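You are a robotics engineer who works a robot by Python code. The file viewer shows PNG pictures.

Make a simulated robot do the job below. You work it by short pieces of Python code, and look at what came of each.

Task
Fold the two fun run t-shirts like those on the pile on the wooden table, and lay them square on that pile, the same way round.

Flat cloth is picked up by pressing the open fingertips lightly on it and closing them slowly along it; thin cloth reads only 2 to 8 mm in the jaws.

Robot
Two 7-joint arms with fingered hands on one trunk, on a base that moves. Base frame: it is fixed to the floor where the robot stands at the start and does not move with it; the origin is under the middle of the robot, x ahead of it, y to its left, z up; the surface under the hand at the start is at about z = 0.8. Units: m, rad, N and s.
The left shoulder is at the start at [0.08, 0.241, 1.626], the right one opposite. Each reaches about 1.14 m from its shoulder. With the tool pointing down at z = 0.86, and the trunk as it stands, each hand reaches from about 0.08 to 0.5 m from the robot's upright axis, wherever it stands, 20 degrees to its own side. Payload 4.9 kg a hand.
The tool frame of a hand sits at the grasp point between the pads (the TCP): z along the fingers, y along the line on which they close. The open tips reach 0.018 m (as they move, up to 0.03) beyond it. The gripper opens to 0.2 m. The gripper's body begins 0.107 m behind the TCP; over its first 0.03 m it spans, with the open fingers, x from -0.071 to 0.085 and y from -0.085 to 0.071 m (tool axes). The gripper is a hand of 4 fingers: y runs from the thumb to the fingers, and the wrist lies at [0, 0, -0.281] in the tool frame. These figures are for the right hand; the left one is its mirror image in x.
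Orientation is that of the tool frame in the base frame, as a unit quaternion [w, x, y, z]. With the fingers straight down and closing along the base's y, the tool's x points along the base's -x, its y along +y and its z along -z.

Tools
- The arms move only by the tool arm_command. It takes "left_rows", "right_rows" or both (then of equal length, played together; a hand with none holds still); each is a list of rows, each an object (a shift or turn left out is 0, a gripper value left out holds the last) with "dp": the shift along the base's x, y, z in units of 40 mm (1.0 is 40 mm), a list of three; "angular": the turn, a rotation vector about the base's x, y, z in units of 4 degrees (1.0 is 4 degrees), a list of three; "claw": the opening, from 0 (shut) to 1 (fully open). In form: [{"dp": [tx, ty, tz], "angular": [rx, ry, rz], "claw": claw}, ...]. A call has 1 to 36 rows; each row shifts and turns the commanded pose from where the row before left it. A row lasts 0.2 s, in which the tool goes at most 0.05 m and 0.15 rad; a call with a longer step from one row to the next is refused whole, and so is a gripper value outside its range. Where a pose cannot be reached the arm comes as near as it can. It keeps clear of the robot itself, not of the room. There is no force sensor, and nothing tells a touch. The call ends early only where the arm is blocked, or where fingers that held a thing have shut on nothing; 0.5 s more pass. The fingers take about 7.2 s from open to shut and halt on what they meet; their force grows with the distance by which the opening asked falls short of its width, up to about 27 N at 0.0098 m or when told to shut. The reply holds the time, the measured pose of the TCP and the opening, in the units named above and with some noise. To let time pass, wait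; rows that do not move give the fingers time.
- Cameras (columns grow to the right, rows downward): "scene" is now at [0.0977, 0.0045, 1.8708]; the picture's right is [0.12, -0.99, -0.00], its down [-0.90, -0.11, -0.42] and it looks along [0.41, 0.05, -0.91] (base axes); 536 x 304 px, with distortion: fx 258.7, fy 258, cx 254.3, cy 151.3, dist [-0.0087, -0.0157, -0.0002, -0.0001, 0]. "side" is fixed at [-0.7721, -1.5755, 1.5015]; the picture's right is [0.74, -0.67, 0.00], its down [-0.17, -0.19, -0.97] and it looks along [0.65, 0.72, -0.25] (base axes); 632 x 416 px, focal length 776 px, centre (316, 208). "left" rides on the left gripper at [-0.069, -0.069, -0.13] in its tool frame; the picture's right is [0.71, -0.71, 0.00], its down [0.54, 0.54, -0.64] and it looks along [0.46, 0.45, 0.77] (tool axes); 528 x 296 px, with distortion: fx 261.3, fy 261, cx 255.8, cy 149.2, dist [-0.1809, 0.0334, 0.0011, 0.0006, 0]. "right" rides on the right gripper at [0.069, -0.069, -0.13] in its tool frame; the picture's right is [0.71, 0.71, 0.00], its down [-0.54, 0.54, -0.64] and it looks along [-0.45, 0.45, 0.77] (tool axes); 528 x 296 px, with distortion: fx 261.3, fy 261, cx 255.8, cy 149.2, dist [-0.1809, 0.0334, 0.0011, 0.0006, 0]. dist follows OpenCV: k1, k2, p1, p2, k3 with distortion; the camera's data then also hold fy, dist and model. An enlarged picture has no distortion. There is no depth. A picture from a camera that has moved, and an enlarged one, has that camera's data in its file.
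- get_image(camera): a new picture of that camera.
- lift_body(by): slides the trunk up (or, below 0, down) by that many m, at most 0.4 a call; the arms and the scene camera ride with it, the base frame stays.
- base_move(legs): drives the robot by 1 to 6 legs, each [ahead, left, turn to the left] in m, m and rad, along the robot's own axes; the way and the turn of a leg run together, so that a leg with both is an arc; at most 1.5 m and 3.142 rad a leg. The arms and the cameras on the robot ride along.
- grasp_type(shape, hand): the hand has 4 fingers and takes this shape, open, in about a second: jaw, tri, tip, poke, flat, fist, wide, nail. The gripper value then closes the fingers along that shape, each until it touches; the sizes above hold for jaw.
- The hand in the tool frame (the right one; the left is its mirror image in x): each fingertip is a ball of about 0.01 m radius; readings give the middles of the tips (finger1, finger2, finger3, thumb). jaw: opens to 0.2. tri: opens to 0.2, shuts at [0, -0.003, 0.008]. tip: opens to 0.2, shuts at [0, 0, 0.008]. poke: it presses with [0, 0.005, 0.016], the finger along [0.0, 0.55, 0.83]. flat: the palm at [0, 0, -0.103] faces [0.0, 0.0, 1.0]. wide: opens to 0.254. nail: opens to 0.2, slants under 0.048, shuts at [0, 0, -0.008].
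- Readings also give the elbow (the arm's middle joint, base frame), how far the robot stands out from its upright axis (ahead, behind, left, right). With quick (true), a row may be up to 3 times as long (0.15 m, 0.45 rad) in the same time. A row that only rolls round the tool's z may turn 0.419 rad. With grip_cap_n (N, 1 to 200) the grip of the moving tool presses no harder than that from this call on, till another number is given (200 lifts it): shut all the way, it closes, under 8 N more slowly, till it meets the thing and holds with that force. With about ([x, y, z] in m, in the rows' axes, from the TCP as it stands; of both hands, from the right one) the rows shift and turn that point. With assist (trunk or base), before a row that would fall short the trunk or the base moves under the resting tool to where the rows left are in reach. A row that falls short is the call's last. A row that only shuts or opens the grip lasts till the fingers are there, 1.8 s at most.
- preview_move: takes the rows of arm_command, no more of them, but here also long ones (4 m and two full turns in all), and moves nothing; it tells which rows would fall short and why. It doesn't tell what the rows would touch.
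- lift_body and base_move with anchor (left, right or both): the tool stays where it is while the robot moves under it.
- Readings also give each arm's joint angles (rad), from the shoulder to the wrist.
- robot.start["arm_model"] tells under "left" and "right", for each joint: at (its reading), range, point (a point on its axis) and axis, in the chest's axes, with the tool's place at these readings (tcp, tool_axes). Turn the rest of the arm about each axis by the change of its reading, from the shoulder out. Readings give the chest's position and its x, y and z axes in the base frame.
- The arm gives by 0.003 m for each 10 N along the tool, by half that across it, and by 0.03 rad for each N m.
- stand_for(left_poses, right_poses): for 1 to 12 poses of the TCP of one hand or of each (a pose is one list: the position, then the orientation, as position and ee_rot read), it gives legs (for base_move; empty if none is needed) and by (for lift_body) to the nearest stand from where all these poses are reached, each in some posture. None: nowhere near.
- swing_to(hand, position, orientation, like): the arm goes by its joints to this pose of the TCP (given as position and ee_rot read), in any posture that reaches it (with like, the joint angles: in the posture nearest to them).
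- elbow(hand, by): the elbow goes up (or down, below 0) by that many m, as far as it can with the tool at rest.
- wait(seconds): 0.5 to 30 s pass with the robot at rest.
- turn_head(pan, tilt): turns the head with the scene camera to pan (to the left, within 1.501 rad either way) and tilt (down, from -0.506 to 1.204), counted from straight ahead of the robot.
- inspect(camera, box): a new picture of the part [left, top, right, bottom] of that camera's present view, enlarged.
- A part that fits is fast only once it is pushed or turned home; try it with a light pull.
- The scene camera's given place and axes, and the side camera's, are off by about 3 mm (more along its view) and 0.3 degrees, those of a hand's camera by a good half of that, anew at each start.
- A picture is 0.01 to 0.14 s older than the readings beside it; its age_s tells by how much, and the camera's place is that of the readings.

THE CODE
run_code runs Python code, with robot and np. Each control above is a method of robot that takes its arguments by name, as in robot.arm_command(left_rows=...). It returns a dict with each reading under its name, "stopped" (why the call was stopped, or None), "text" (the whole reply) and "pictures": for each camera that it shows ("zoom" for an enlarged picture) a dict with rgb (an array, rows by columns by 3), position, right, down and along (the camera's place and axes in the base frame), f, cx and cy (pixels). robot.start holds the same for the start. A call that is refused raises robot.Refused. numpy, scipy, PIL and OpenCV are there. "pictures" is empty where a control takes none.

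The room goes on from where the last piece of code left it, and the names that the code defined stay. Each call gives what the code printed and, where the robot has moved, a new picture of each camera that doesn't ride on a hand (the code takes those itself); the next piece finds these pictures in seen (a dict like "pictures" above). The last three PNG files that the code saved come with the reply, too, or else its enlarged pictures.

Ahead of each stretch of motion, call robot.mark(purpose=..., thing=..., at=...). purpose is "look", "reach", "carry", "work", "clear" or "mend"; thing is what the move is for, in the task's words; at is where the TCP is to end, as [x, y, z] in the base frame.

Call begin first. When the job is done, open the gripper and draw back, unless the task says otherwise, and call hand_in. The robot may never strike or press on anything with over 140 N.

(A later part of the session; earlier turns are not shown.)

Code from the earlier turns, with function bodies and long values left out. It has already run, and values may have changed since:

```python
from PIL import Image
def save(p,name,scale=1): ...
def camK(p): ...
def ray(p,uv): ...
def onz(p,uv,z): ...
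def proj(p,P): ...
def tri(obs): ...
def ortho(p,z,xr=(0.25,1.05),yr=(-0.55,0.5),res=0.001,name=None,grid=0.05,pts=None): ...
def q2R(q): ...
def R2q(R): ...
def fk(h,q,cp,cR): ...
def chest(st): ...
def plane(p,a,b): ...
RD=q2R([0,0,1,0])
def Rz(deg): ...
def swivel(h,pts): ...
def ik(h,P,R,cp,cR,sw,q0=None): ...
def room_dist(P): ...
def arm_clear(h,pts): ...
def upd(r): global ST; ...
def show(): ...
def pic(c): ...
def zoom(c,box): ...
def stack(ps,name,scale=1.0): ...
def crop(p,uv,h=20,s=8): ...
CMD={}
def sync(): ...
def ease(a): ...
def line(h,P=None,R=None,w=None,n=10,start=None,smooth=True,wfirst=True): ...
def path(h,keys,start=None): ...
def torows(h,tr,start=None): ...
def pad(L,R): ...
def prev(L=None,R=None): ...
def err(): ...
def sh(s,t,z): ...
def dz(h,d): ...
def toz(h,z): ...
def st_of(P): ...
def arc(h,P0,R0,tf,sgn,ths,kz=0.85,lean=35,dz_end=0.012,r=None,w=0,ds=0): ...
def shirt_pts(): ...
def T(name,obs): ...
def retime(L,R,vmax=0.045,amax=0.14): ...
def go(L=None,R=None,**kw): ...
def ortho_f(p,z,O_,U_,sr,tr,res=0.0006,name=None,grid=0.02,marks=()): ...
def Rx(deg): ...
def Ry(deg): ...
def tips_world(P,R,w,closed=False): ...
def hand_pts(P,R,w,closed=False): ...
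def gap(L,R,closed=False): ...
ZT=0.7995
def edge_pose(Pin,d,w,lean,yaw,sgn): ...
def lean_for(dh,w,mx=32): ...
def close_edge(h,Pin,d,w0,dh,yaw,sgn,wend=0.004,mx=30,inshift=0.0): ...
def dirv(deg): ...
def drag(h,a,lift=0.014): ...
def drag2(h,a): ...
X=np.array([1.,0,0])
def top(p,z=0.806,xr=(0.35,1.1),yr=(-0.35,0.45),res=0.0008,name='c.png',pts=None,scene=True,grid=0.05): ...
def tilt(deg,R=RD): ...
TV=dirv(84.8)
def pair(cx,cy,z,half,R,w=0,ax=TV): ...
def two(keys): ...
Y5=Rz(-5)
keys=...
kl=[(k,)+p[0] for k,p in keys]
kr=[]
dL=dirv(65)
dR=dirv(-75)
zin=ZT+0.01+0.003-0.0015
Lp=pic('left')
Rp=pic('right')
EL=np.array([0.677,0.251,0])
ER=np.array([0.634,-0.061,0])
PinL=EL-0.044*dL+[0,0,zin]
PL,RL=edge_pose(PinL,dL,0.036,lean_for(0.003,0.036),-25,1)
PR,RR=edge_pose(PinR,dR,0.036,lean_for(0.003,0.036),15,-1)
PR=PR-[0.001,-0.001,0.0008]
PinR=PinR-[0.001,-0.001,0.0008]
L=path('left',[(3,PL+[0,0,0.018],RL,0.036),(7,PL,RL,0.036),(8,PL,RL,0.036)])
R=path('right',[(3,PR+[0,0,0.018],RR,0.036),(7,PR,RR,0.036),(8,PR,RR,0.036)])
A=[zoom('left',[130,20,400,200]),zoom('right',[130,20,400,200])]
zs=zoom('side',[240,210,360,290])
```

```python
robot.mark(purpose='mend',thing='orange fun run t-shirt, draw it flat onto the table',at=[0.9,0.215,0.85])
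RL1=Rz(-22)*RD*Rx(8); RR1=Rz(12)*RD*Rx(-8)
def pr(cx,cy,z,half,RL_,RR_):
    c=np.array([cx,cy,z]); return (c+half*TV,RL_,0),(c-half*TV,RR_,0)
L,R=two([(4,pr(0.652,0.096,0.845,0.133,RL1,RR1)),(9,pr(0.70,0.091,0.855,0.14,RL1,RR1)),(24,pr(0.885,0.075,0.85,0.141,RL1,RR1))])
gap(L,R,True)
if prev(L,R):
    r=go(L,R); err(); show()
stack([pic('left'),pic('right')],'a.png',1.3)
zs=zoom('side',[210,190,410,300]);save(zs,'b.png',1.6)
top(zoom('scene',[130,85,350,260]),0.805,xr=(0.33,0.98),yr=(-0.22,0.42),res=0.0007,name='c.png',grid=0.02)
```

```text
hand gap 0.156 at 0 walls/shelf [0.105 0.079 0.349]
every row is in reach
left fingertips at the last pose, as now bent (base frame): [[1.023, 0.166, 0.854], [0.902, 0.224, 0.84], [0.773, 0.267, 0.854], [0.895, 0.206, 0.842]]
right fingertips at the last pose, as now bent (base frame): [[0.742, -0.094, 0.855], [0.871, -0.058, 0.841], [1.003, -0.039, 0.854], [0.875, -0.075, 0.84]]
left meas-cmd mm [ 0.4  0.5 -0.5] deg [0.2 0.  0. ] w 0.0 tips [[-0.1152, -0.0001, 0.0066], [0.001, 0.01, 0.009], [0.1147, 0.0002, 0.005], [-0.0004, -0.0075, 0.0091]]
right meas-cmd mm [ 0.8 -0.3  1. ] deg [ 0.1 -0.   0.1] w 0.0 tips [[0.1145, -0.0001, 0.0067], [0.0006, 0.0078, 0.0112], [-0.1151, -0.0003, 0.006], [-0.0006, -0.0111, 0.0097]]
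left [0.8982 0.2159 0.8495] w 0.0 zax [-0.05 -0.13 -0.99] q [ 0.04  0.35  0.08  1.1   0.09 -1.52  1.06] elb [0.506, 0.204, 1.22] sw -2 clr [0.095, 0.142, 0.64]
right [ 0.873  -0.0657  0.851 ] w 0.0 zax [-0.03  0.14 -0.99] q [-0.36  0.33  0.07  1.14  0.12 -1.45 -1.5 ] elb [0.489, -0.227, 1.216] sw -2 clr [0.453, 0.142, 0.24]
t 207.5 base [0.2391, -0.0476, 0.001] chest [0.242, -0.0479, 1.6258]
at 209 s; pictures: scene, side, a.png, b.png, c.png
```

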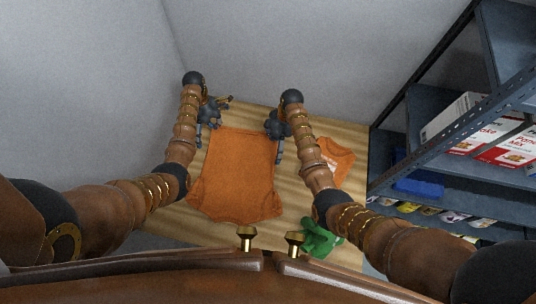

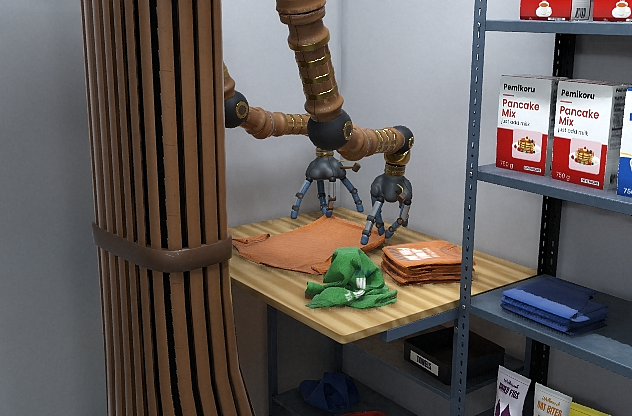

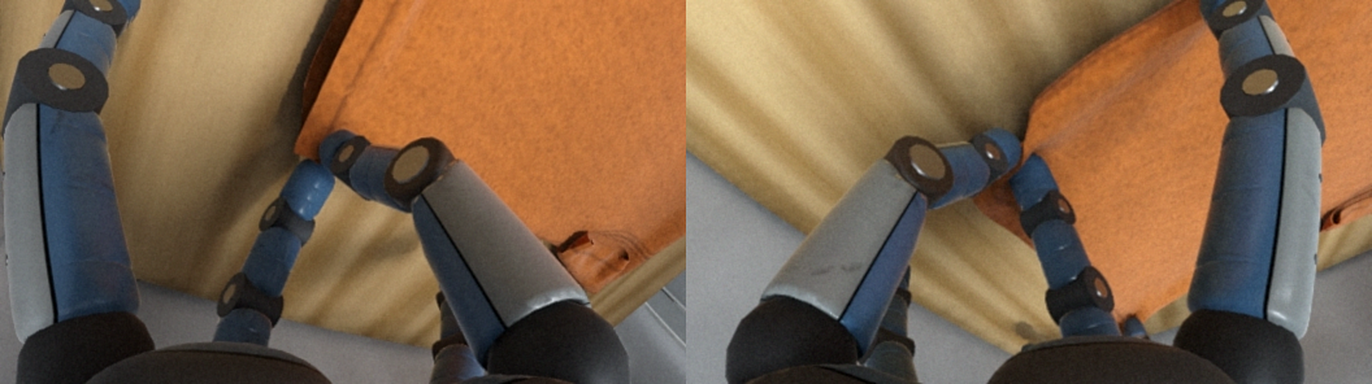

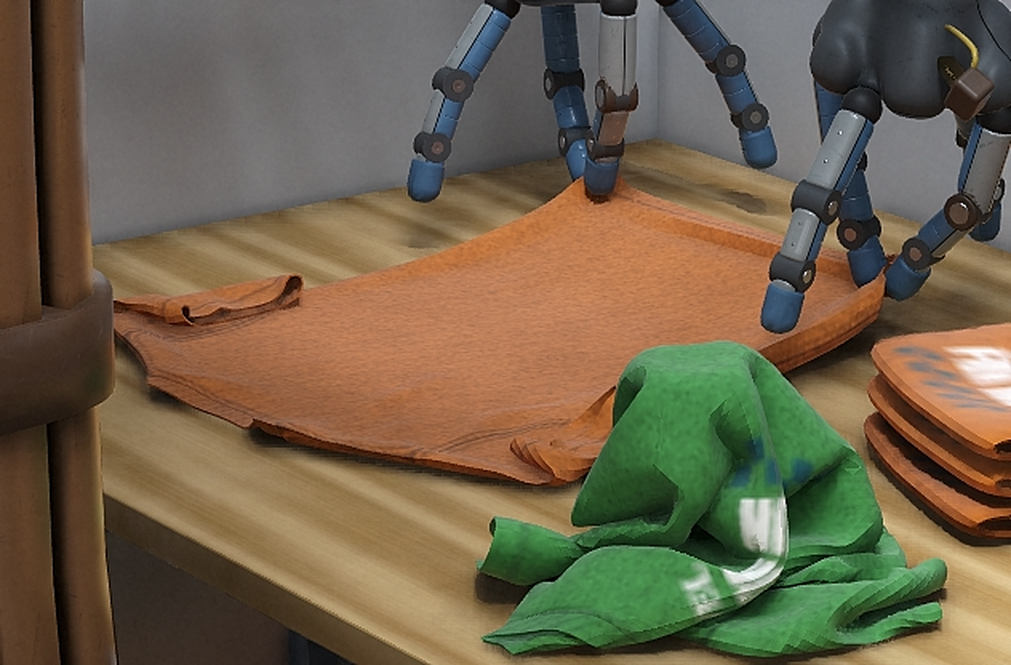

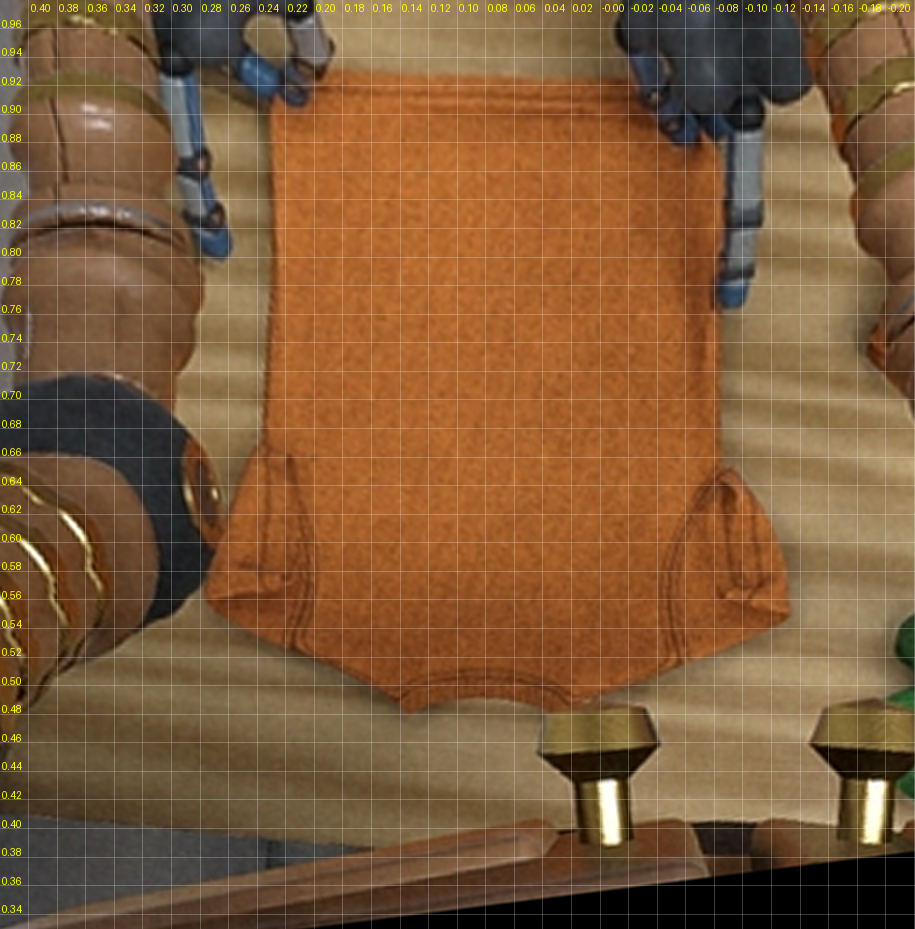

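```python
robot.mark(purpose='work',thing='orange fun run t-shirt, fold left side in',at=[0.88,0.115,0.84])
L=path('left',[(4,[0.896,0.195,0.872],Rz(-20)*RD*Rx(2),0),(9,[0.888,0.142,0.872],Rz(-16)*RD*Rx(-18),0),(14,[0.882,0.114,0.842],Rz(-14)*RD*Rx(-30),0)])
R=path('right',[(8,[0.875,-0.068,0.836],Rz(8)*RD*Rx(-24),0)])
gap(L,R,True)
if prev(L,R):
    r=go(L,R); err()
stack([pic('left'),pic('right')],'a.png',1.3)
zs=zoom('side',[270,190,410,280]);save(zs,'b.png',1.6)
top(zoom('scene',[150,85,330,230]),0.808,xr=(0.5,1.0),yr=(-0.15,0.35),res=0.0006,name='c.png',grid=0.02)
```

```text
hand gap 0.054 at 13 walls/shelf [0.109 0.075 0.322]
every row is in reach
left fingertips at the last pose, as now bent (base frame): [[0.995, 0.09, 0.837], [0.885, 0.128, 0.84], [0.772, 0.145, 0.837], [0.882, 0.112, 0.83]]
right fingertips at the last pose, as now bent (base frame): [[0.761, -0.082, 0.831], [0.874, -0.058, 0.83], [0.99, -0.05, 0.832], [0.877, -0.075, 0.824]]
left meas-cmd mm [ 0.7 -0.6  0.7] deg [0.  0.1 0.1] w 0.0 tips [[-0.1152, -0.0001, 0.0066], [0.0022, 0.0122, 0.0104], [0.1147, 0.0002, 0.005], [0.0007, -0.0064, 0.0092]]
right meas-cmd mm [ 0.5 -1.1  0.6] deg [ 0.2 -0.  -0. ] w 0.0 tips [[0.1145, -0.0001, 0.0067], [0.0006, 0.0078, 0.0112], [-0.1151, -0.0003, 0.006], [-0.0006, -0.0111, 0.0097]]
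at 215 s; pictures: scene, side, a.png, b.png, c.png
```

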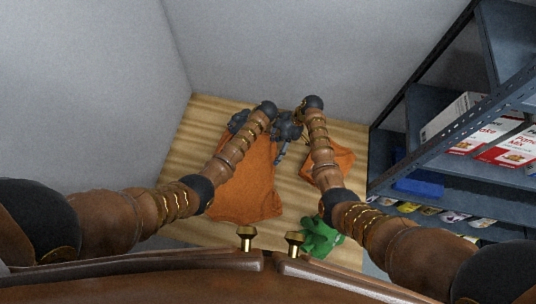

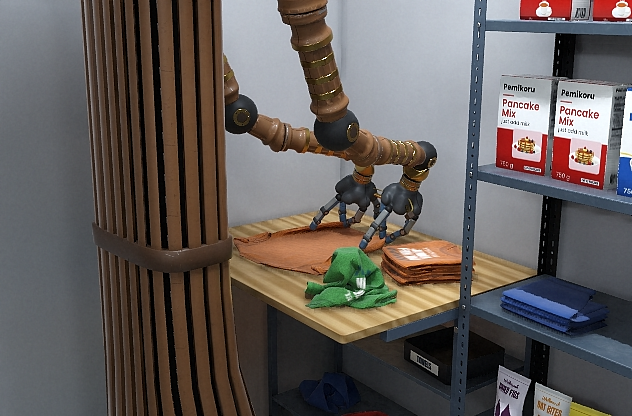

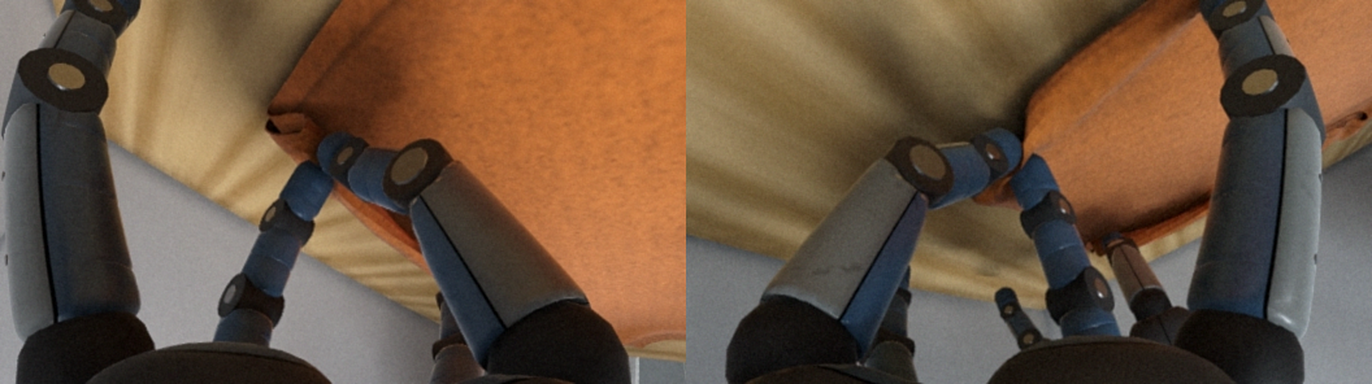

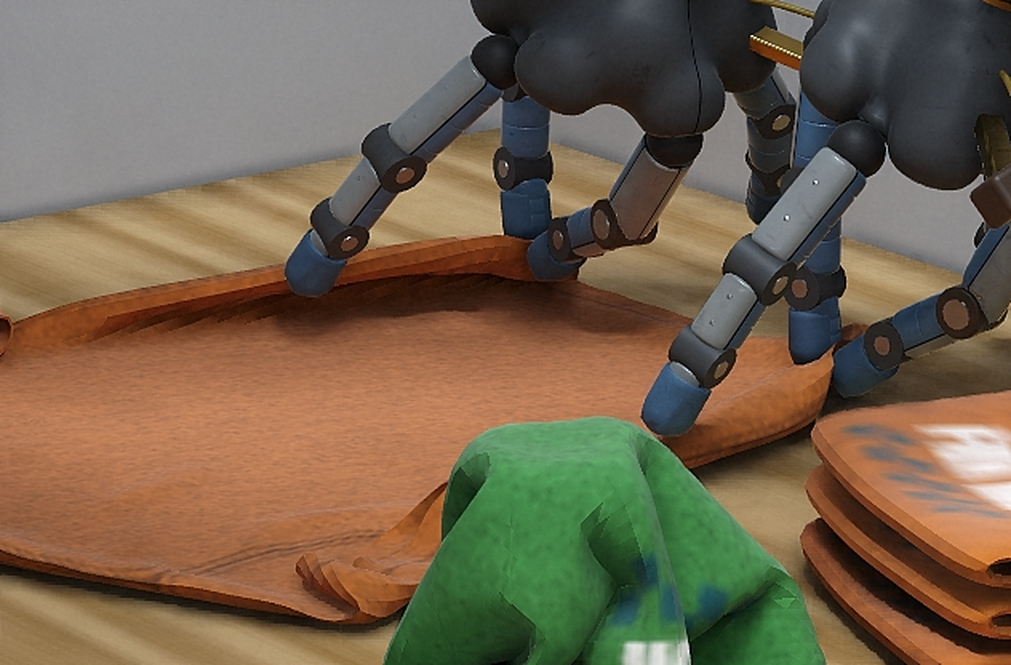

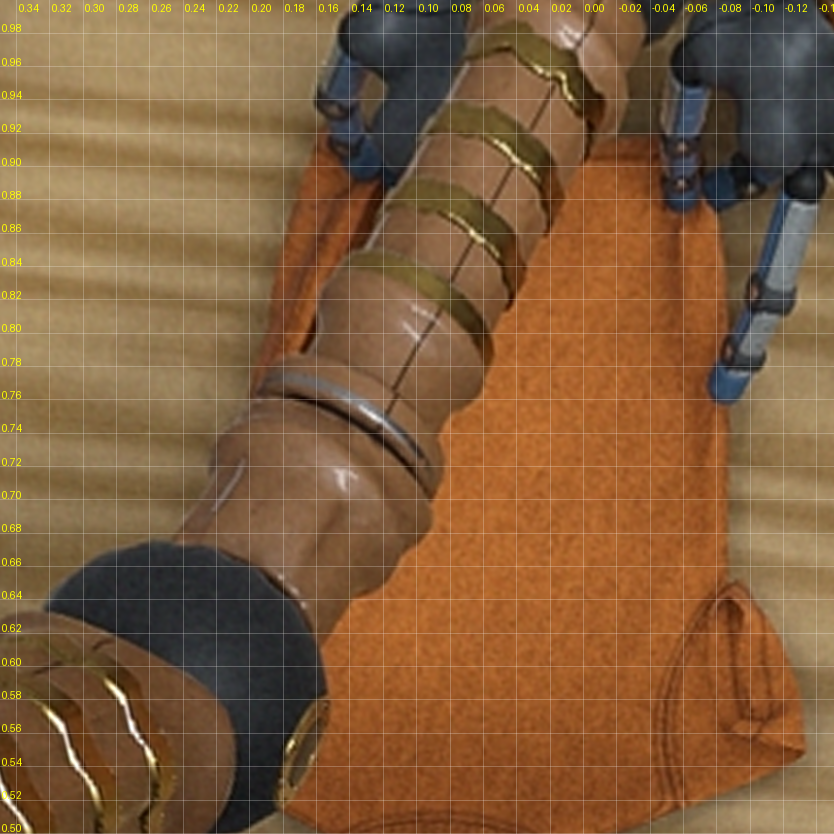

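```python
def outer_at(Pout,R,w,sgn): return np.array(Pout)-R.apply([0,sgn*(w/2+0.01),0.008])
Ra=Rz(-14)*RD*Rx(-10); Rb=Rz(-14)*RD*Rx(4)
L=path('left',[(7,outer_at([0.888,0.140,0.834],Ra,0.036,1),Ra,0.036),(10,outer_at([0.887,0.130,0.828],Rb,0.036,1),Rb,0.036),(15,outer_at([0.882,0.092,0.826],Rb,0.036,1),Rb,0.036),(19,[0.865,0.08,0.875],Rb,0.036),(32,[0.585,0.245,0.88],Rz(0)*RD,0.03)])
gap(L,None)
if prev(L):
    r=go(L); err()
Lp=pic('left')
stack([Lp,pic('right')],'a.png',1.3)
zs=zoom('side',[225,190,410,290]);save(zs,'b.png',1.6)
top(zoom('scene',[150,85,330,240]),0.808,xr=(0.45,1.0),yr=(-0.15,0.35),res=0.0006,name='c.png',grid=0.02)
```

```text
hand gap 0.055 at 0 walls/shelf [0.116 0.043 0.322]
every row is in reach
left fingertips at the last pose, as now bent (base frame): [[0.7, 0.246, 0.874], [0.583, 0.257, 0.87], [0.47, 0.245, 0.874], [0.585, 0.239, 0.871]]
left meas-cmd mm [0.5 0.1 0.2] deg [-0.2 -0.1  0.1] w 0.031 tips [[-0.1444, -0.0002, -0.0103], [0.0009, 0.024, 0.0077], [0.146, 0.0008, -0.0129], [-0.0007, -0.025, 0.0076]]
right meas-cmd mm [ 0.6 -0.4  0.8] deg [ 0.1  0.1 -0. ] w 0.0 tips [[0.1145, -0.0001, 0.0067], [0.0001, 0.0084, 0.0117], [-0.1151, -0.0003, 0.006], [-0.0006, -0.0111, 0.0097]]
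at 226 s; pictures: scene, side, a.png, b.png, c.png
```

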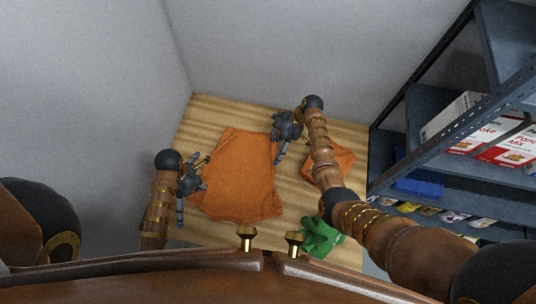

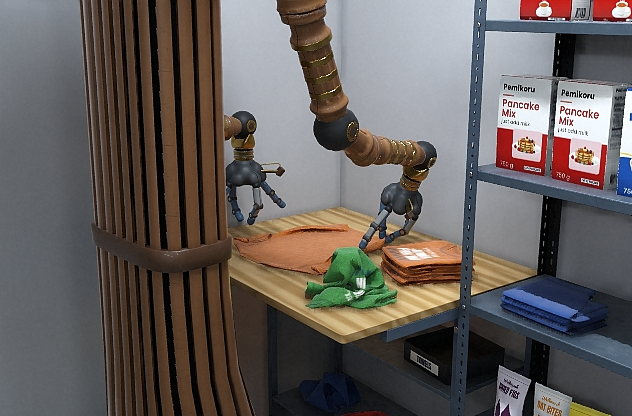

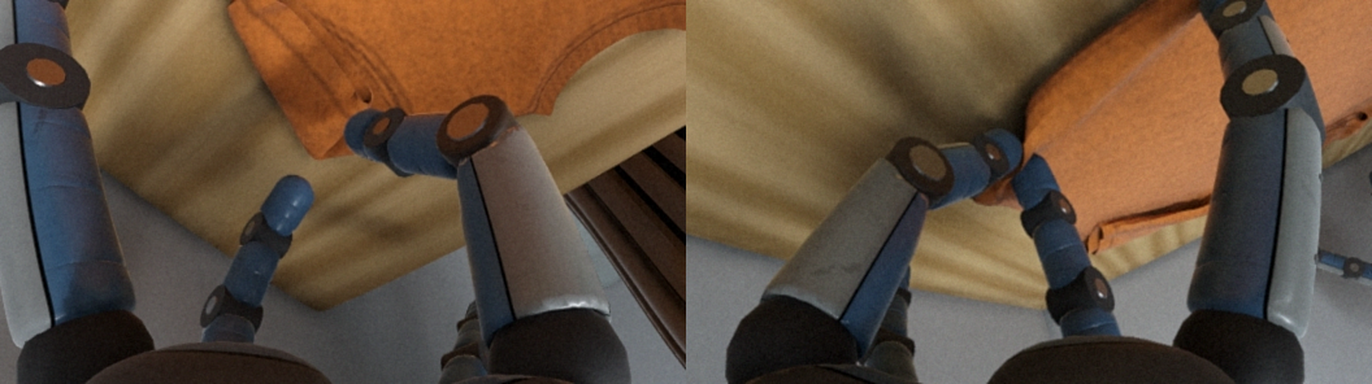

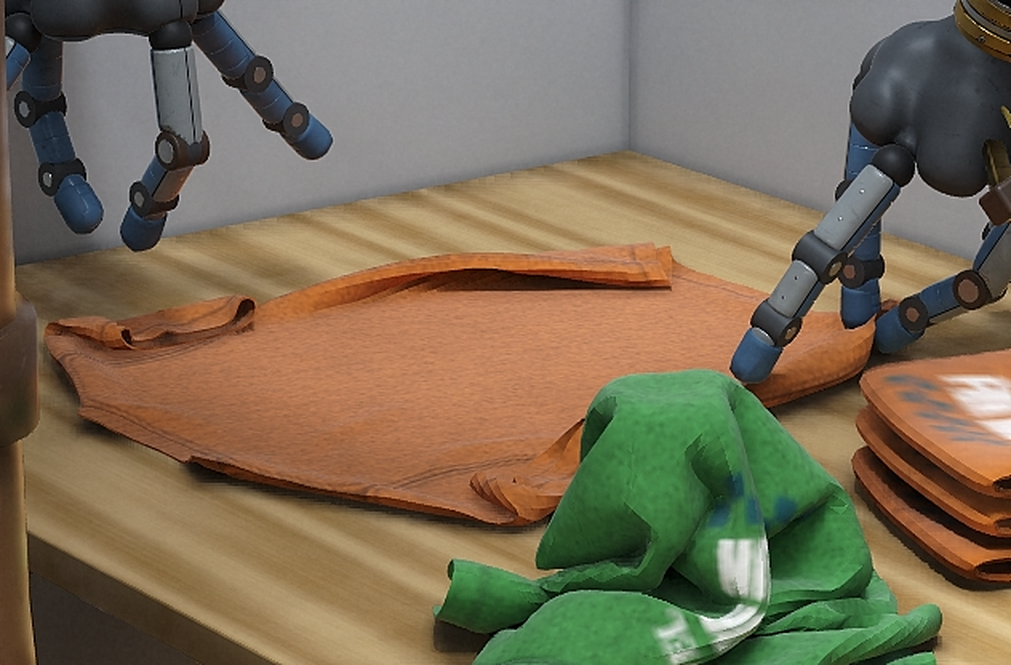

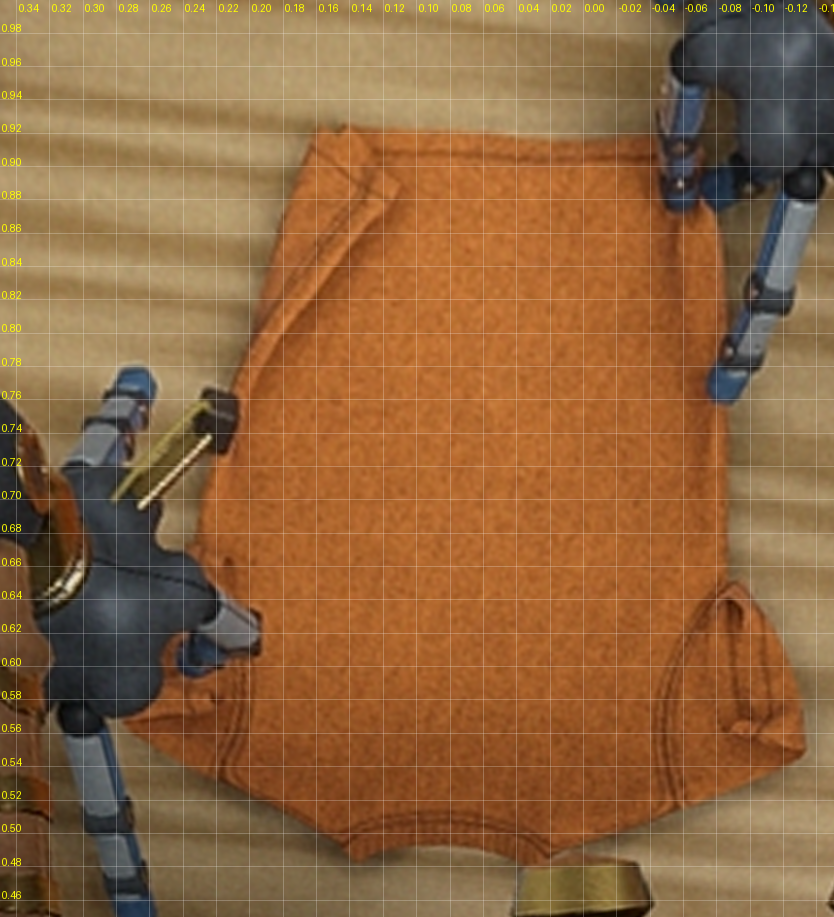

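```python
ortho(Lp,0.81,xr=(0.5,0.7),yr=(0.14,0.34),res=0.0004,name='t1.png',grid=0.02)
PL=np.array([0.603,0.240,0.8225]); RL=Rz(-84)*RD
robot.mark(purpose='reach',thing='orange fun run t-shirt, left sleeve',at=list(PL))
L=path('left',[(12,PL+[0,0,0.025],RL,0.03),(16,PL,RL,0.03),(17,PL,RL,0.03)])
gap(L,None)
if prev(L):
    r=go(L); err()
    A=zoom('left',[130,20,400,200])
    L=line('left',CMD['left'][0]-0.006*X,w=0,n=6,smooth=False); L+=[L[-1]]*2
    r=go(L); err()
stack([A,zoom('left',[130,20,400,200])],'a.png',1.3)
zs=zoom('side',[225,200,325,270]);save(zs,'b.png',1.6)
```

```text
hand gap 0.191 at 10 walls/shelf [0.031 0.043 0.322]
every row is in reach
left fingertips at the last pose, as now bent (base frame): [[0.619, 0.097, 0.834], [0.627, 0.243, 0.815], [0.588, 0.386, 0.836], [0.579, 0.238, 0.815]]
left meas-cmd mm [0.  0.3 0.4] deg [-0.1  0.2  0.2] w 0.031 tips [[-0.1444, -0.0002, -0.0103], [0.0009, 0.024, 0.0077], [0.146, 0.0008, -0.0129], [-0.0007, -0.025, 0.0076]]
right meas-cmd mm [ 0.5 -0.3  0.8] deg [ 0.1  0.1 -0. ] w 0.0 tips [[0.1145, -0.0001, 0.0067], [0.0011, 0.0083, 0.0124], [-0.1151, -0.0003, 0.006], [-0.0008, -0.0104, 0.0092]]
left meas-cmd mm [-0.1  0.2  2.2] deg [-0.1  0.1  0.2] w 0.0 tips [[-0.1336, 0.0, -0.0022], [0.0003, 0.0127, 0.0112], [0.1333, -0.0007, -0.0046], [0.0002, -0.0055, 0.0113]]
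right meas-cmd mm [ 0.4 -0.5  0.8] deg [ 0.2 -0.  -0. ] w 0.0 tips [[0.1145, -0.0001, 0.0067], [0.0011, 0.0083, 0.0124], [-0.1151, -0.0003, 0.006], [-0.0008, -0.0104, 0.0092]]
at 233 s; pictures: scene, side, t1.png, a.png, b.png
```

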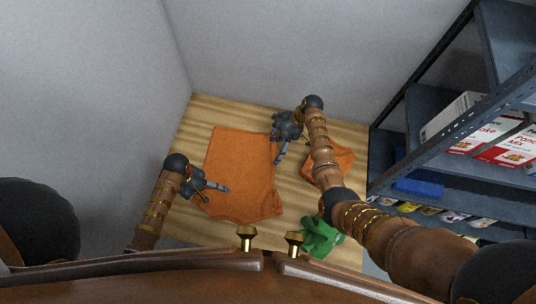

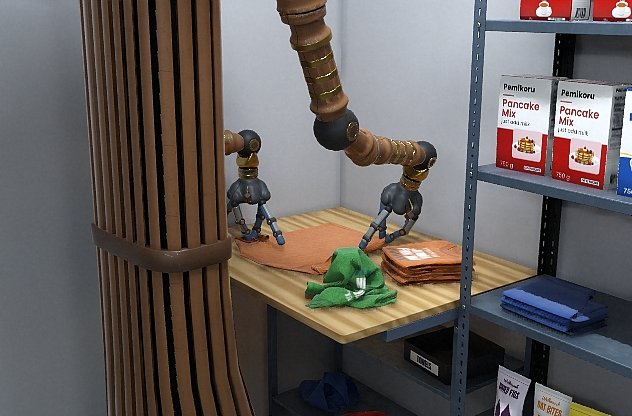

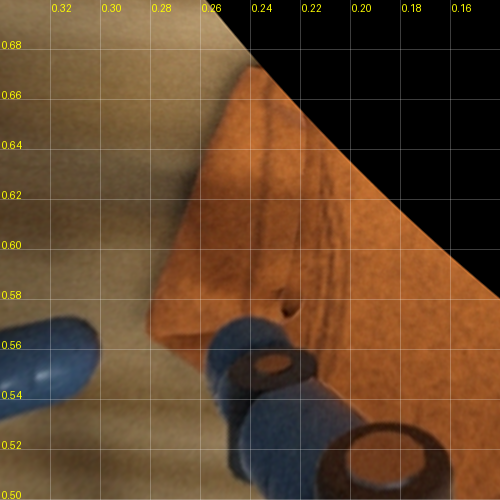

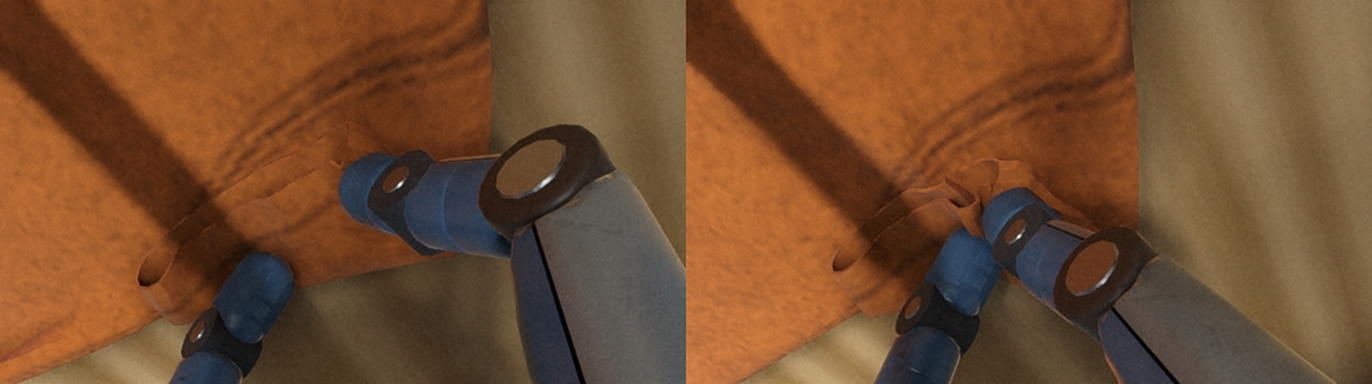

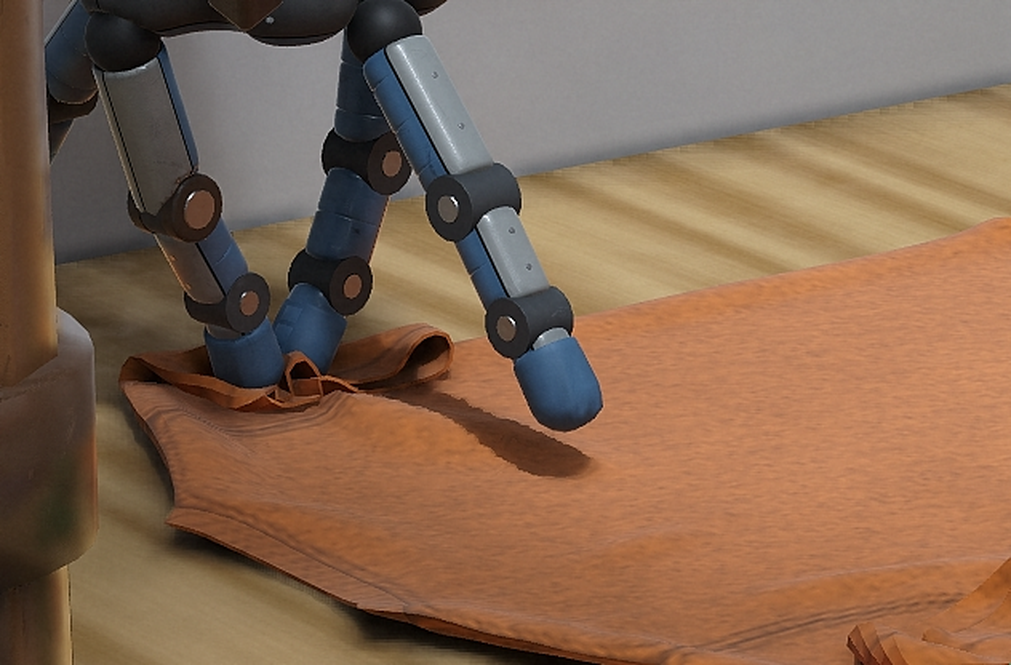

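```python
robot.mark(purpose='work',thing='orange fun run t-shirt, fold left sleeve in',at=[0.595,0.035,0.835])
L=path('left',[(3,[0.597,0.236,0.848],None,0),(8,[0.596,0.185,0.885],None,0),(12,[0.595,0.13,0.893],None,0)])
r=go(L); err()
stack([pic('left')],'a.png',1.6)
zs=zoom('side',[225,180,410,290]);save(zs,'b.png',1.6)
```

```text
left meas-cmd mm [-0.1  0.8  0.1] deg [-0.   0.2  0.2] w 0.0 tips [[-0.1151, 0.0001, 0.0058], [0.0003, 0.0127, 0.0112], [0.1163, 0.0003, 0.0064], [0.0002, -0.0055, 0.0113]]
right meas-cmd mm [ 0.5 -0.5  0.8] deg [ 0.2  0.1 -0. ] w 0.0 tips [[0.1145, -0.0001, 0.0067], [0.0011, 0.0083, 0.0124], [-0.1151, -0.0003, 0.006], [-0.0008, -0.0104, 0.0092]]
at 237 s; pictures: scene, side, a.png, b.png
```

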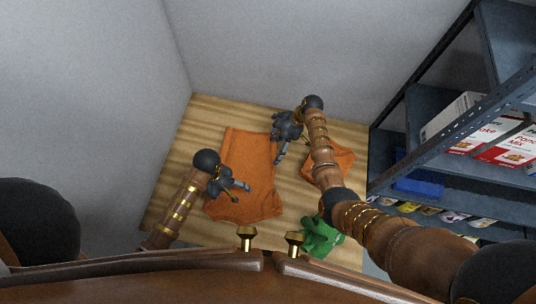

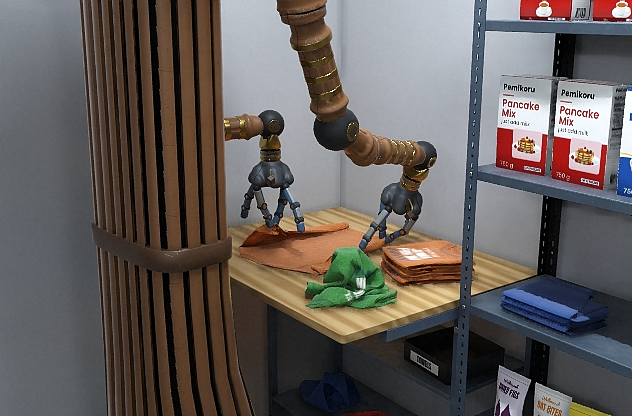

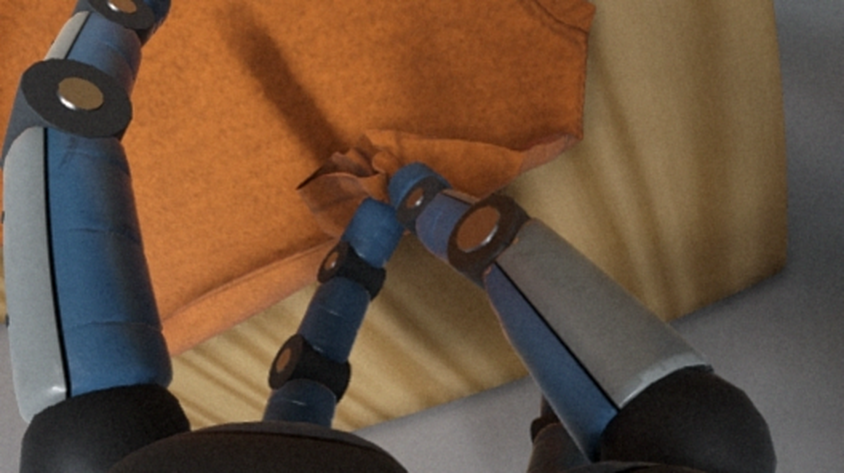

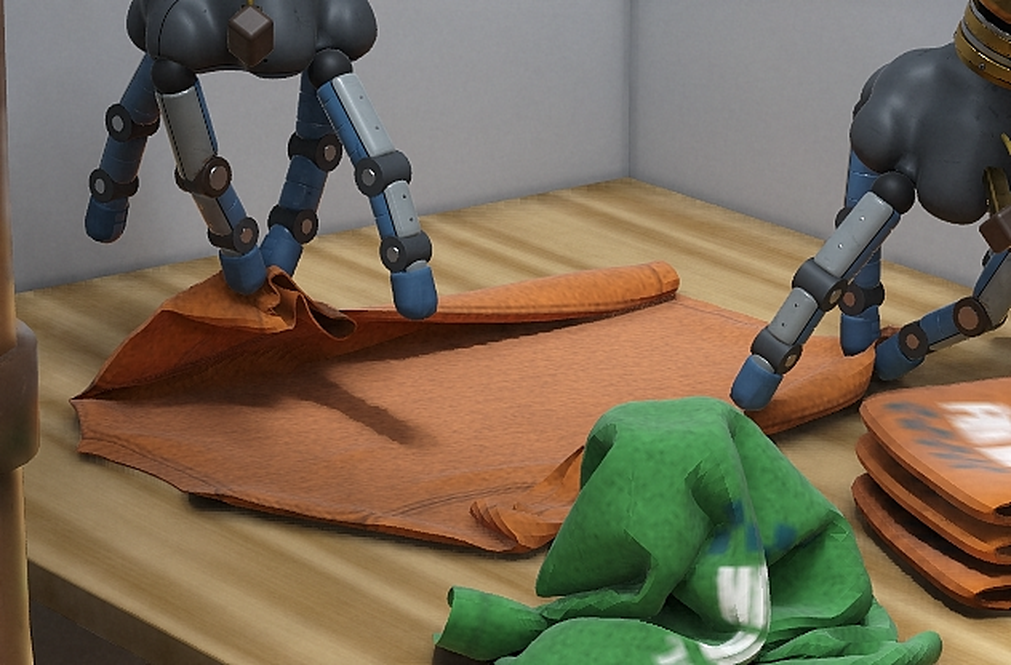

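```python
L=path('left',[(5,[0.594,0.075,0.878],None,0),(11,[0.592,0.04,0.838],None,0)])
r=go(L); err()
stack([pic('left')],'a.png',1.6)
zs=zoom('side',[225,180,410,290]);save(zs,'b.png',1.6)
top(zoom('scene',[150,85,330,240]),0.808,xr=(0.45,1.0),yr=(-0.15,0.35),res=0.0006,name='c.png',grid=0.02)
```

```text
left meas-cmd mm [0.1 0.6 0. ] deg [-0.   0.2  0.2] w 0.0 tips [[-0.1151, 0.0001, 0.0058], [0.0003, 0.0127, 0.0112], [0.1163, 0.0003, 0.0064], [0.0002, -0.0055, 0.0113]]
right meas-cmd mm [ 0.5 -0.7  0.7] deg [ 0.2 -0.  -0. ] w 0.0 tips [[0.1145, -0.0001, 0.0067], [0.0011, 0.0083, 0.0124], [-0.1151, -0.0003, 0.006], [-0.0008, -0.0104, 0.0092]]
at 240 s; pictures: scene, side, a.png, b.png, c.png
```

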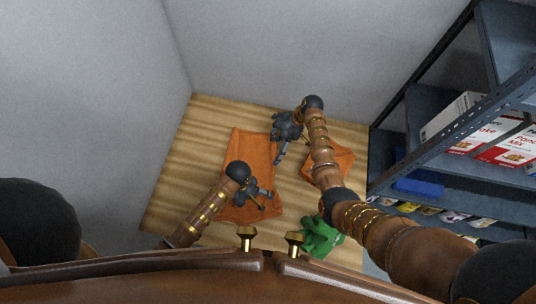

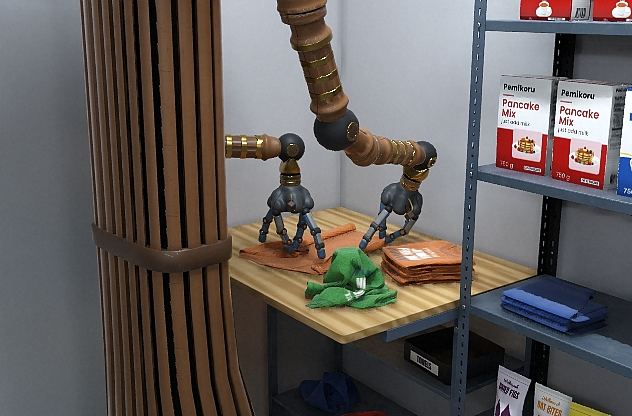

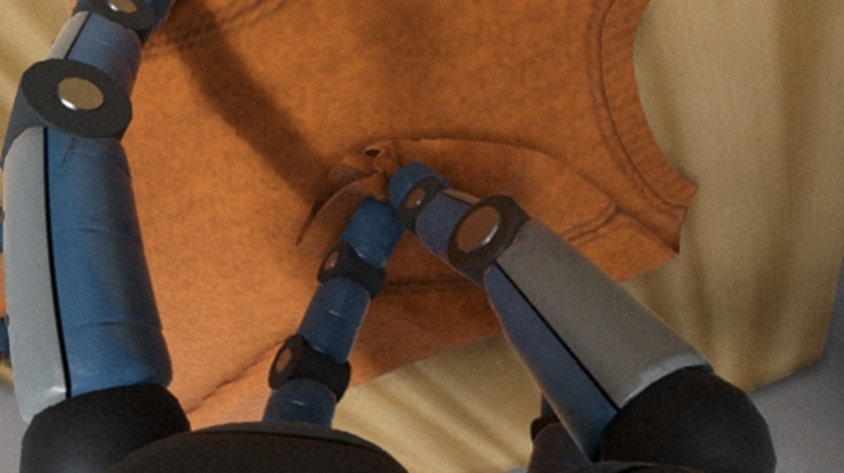

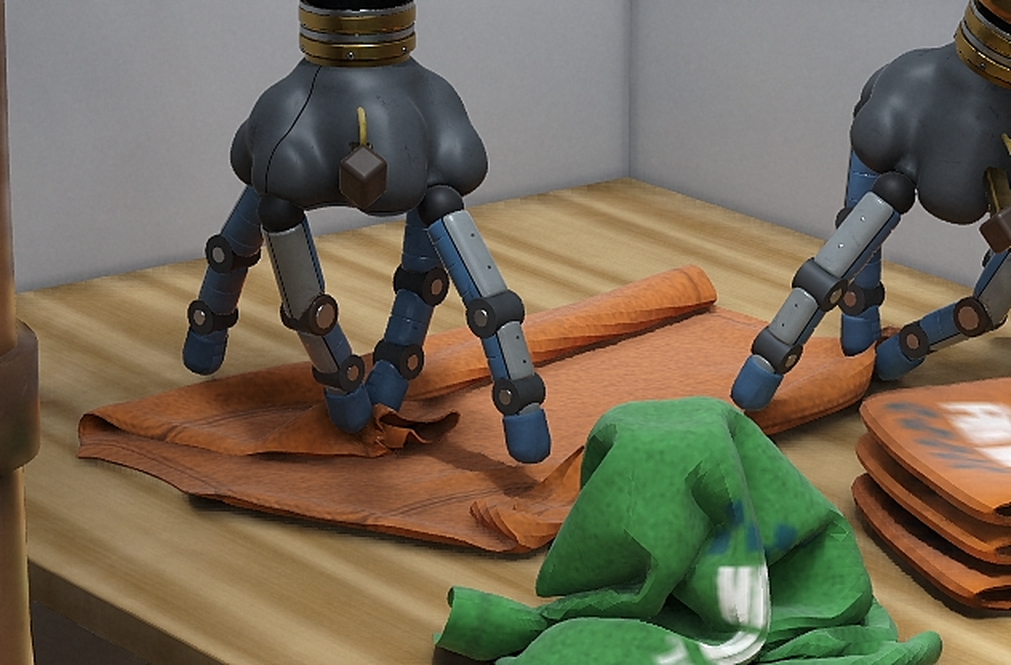

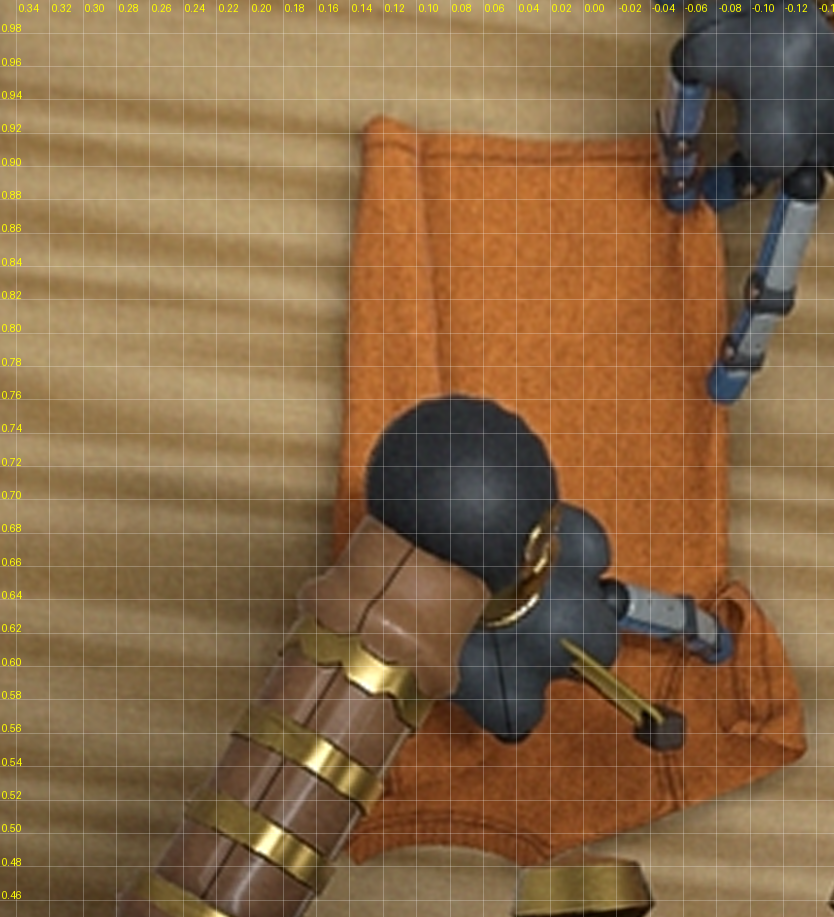

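```python
L=path('left',[(7,[0.592,0.066,0.842],None,0)])
r=go(L); err()
stack([pic('left'),pic('right')],'a.png',1.3)
zs=zoom('side',[225,180,410,290]);save(zs,'b.png',1.6)
top(zoom('scene',[150,85,330,240]),0.808,xr=(0.45,1.0),yr=(-0.15,0.35),res=0.0006,name='c.png',grid=0.02)
```

```text
left meas-cmd mm [0.3 0.5 0. ] deg [-0.1  0.2  0.2] w 0.0 tips [[-0.1151, 0.0001, 0.0058], [0.0003, 0.0127, 0.0112], [0.1163, 0.0003, 0.0064], [0.0002, -0.0055, 0.0113]]
right meas-cmd mm [ 0.5 -0.7  0.7] deg [ 0.2  0.1 -0. ] w 0.0 tips [[0.1145, -0.0001, 0.0067], [0.0011, 0.0083, 0.0124], [-0.1151, -0.0003, 0.006], [-0.0008, -0.0104, 0.0092]]
at 241 s; pictures: scene, side, a.png, b.png, c.png
```

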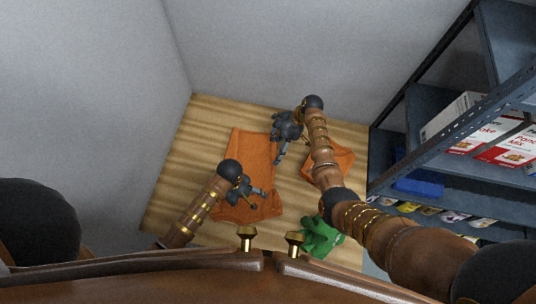

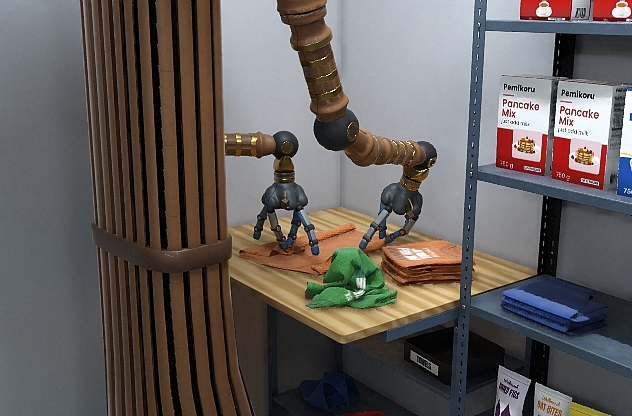

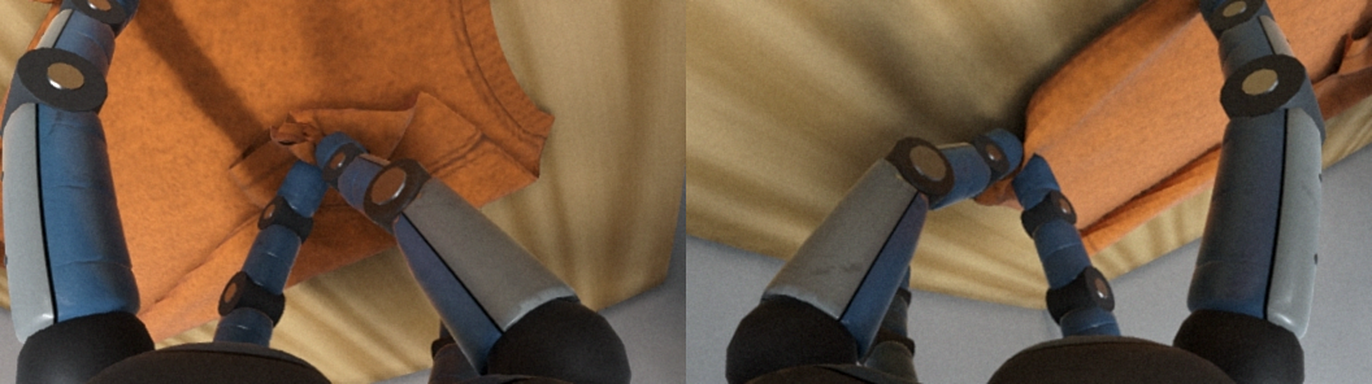

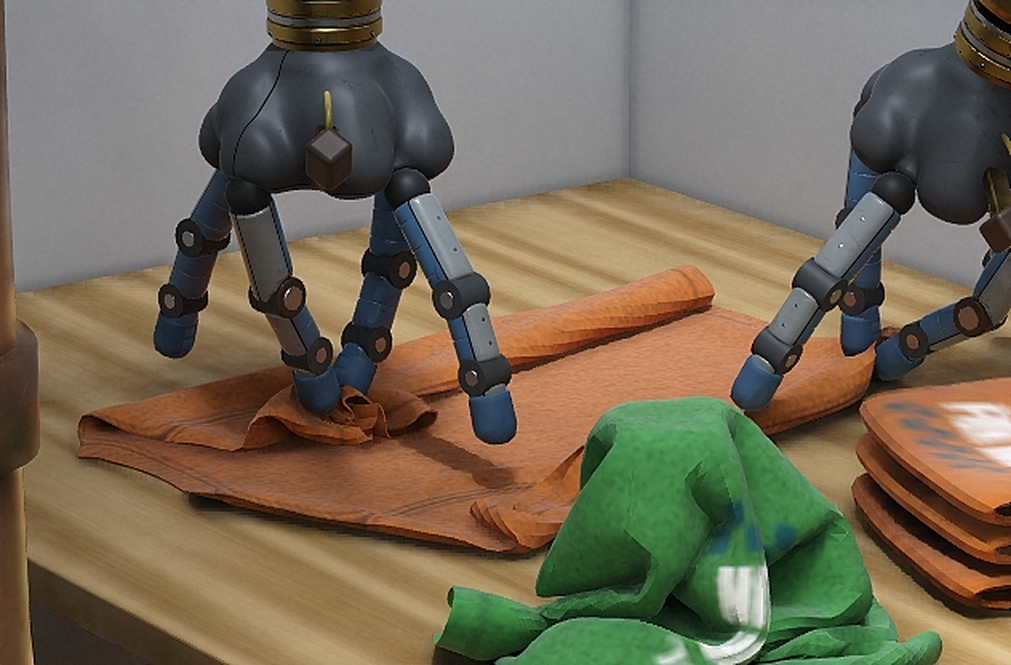

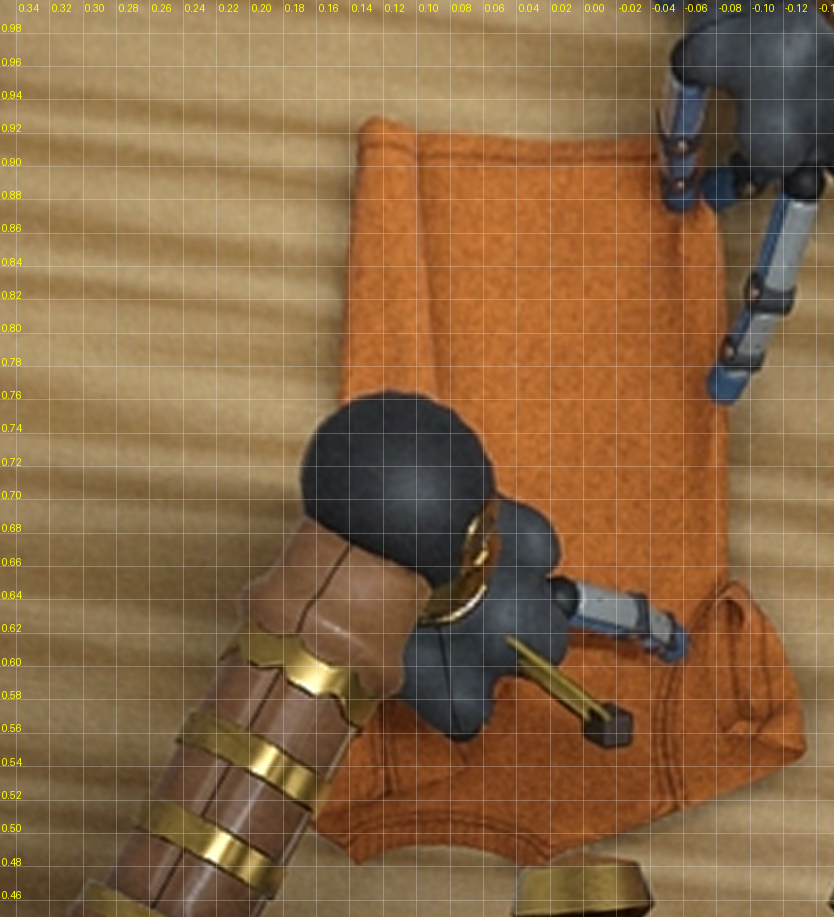

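```python
L=path('left',[(5,[0.592,0.04,0.836],None,0),(7,[0.592,0.039,0.831],None,0),(14,[0.594,0.038,0.829],None,0.04),(18,[0.61,0.04,0.885],None,0.04)])
robot.mark(purpose='clear',thing='orange fun run t-shirt, left sleeve',at=[0.61,0.04,0.885])
r=go(L)
robot.mark(purpose='work',thing='orange fun run t-shirt, unroll the left hem edge',at=[0.86,0.16,0.836])
Rs=Rz(-90)*RD
L=path('left',[(10,[0.84,0.115,0.885],Rs,0.045),(15,[0.855,0.112,0.838],Rs,0.045),(23,[0.857,0.158,0.834],Rs,0.045),(27,[0.85,0.17,0.885],Rs,0.045)])
gap(L,None)
print(tips_world(L[14][0],Rs,0.045).round(3), tips_world(*CMD['right'],True).round(3))
```

```text
hand gap 0.008 at 14 walls/shelf [0.077 0.043 0.322]
[[ 0.855  0.258  0.851]
 [ 0.855 -0.034  0.851]
 [ 0.888  0.112  0.83 ]
 [ 0.822  0.112  0.83 ]] [[ 0.761 -0.082  0.831]
 [ 0.989 -0.05   0.831]
 [ 0.873 -0.056  0.833]
 [ 0.876 -0.074  0.825]]
at 246 s; pictures: scene, side
```

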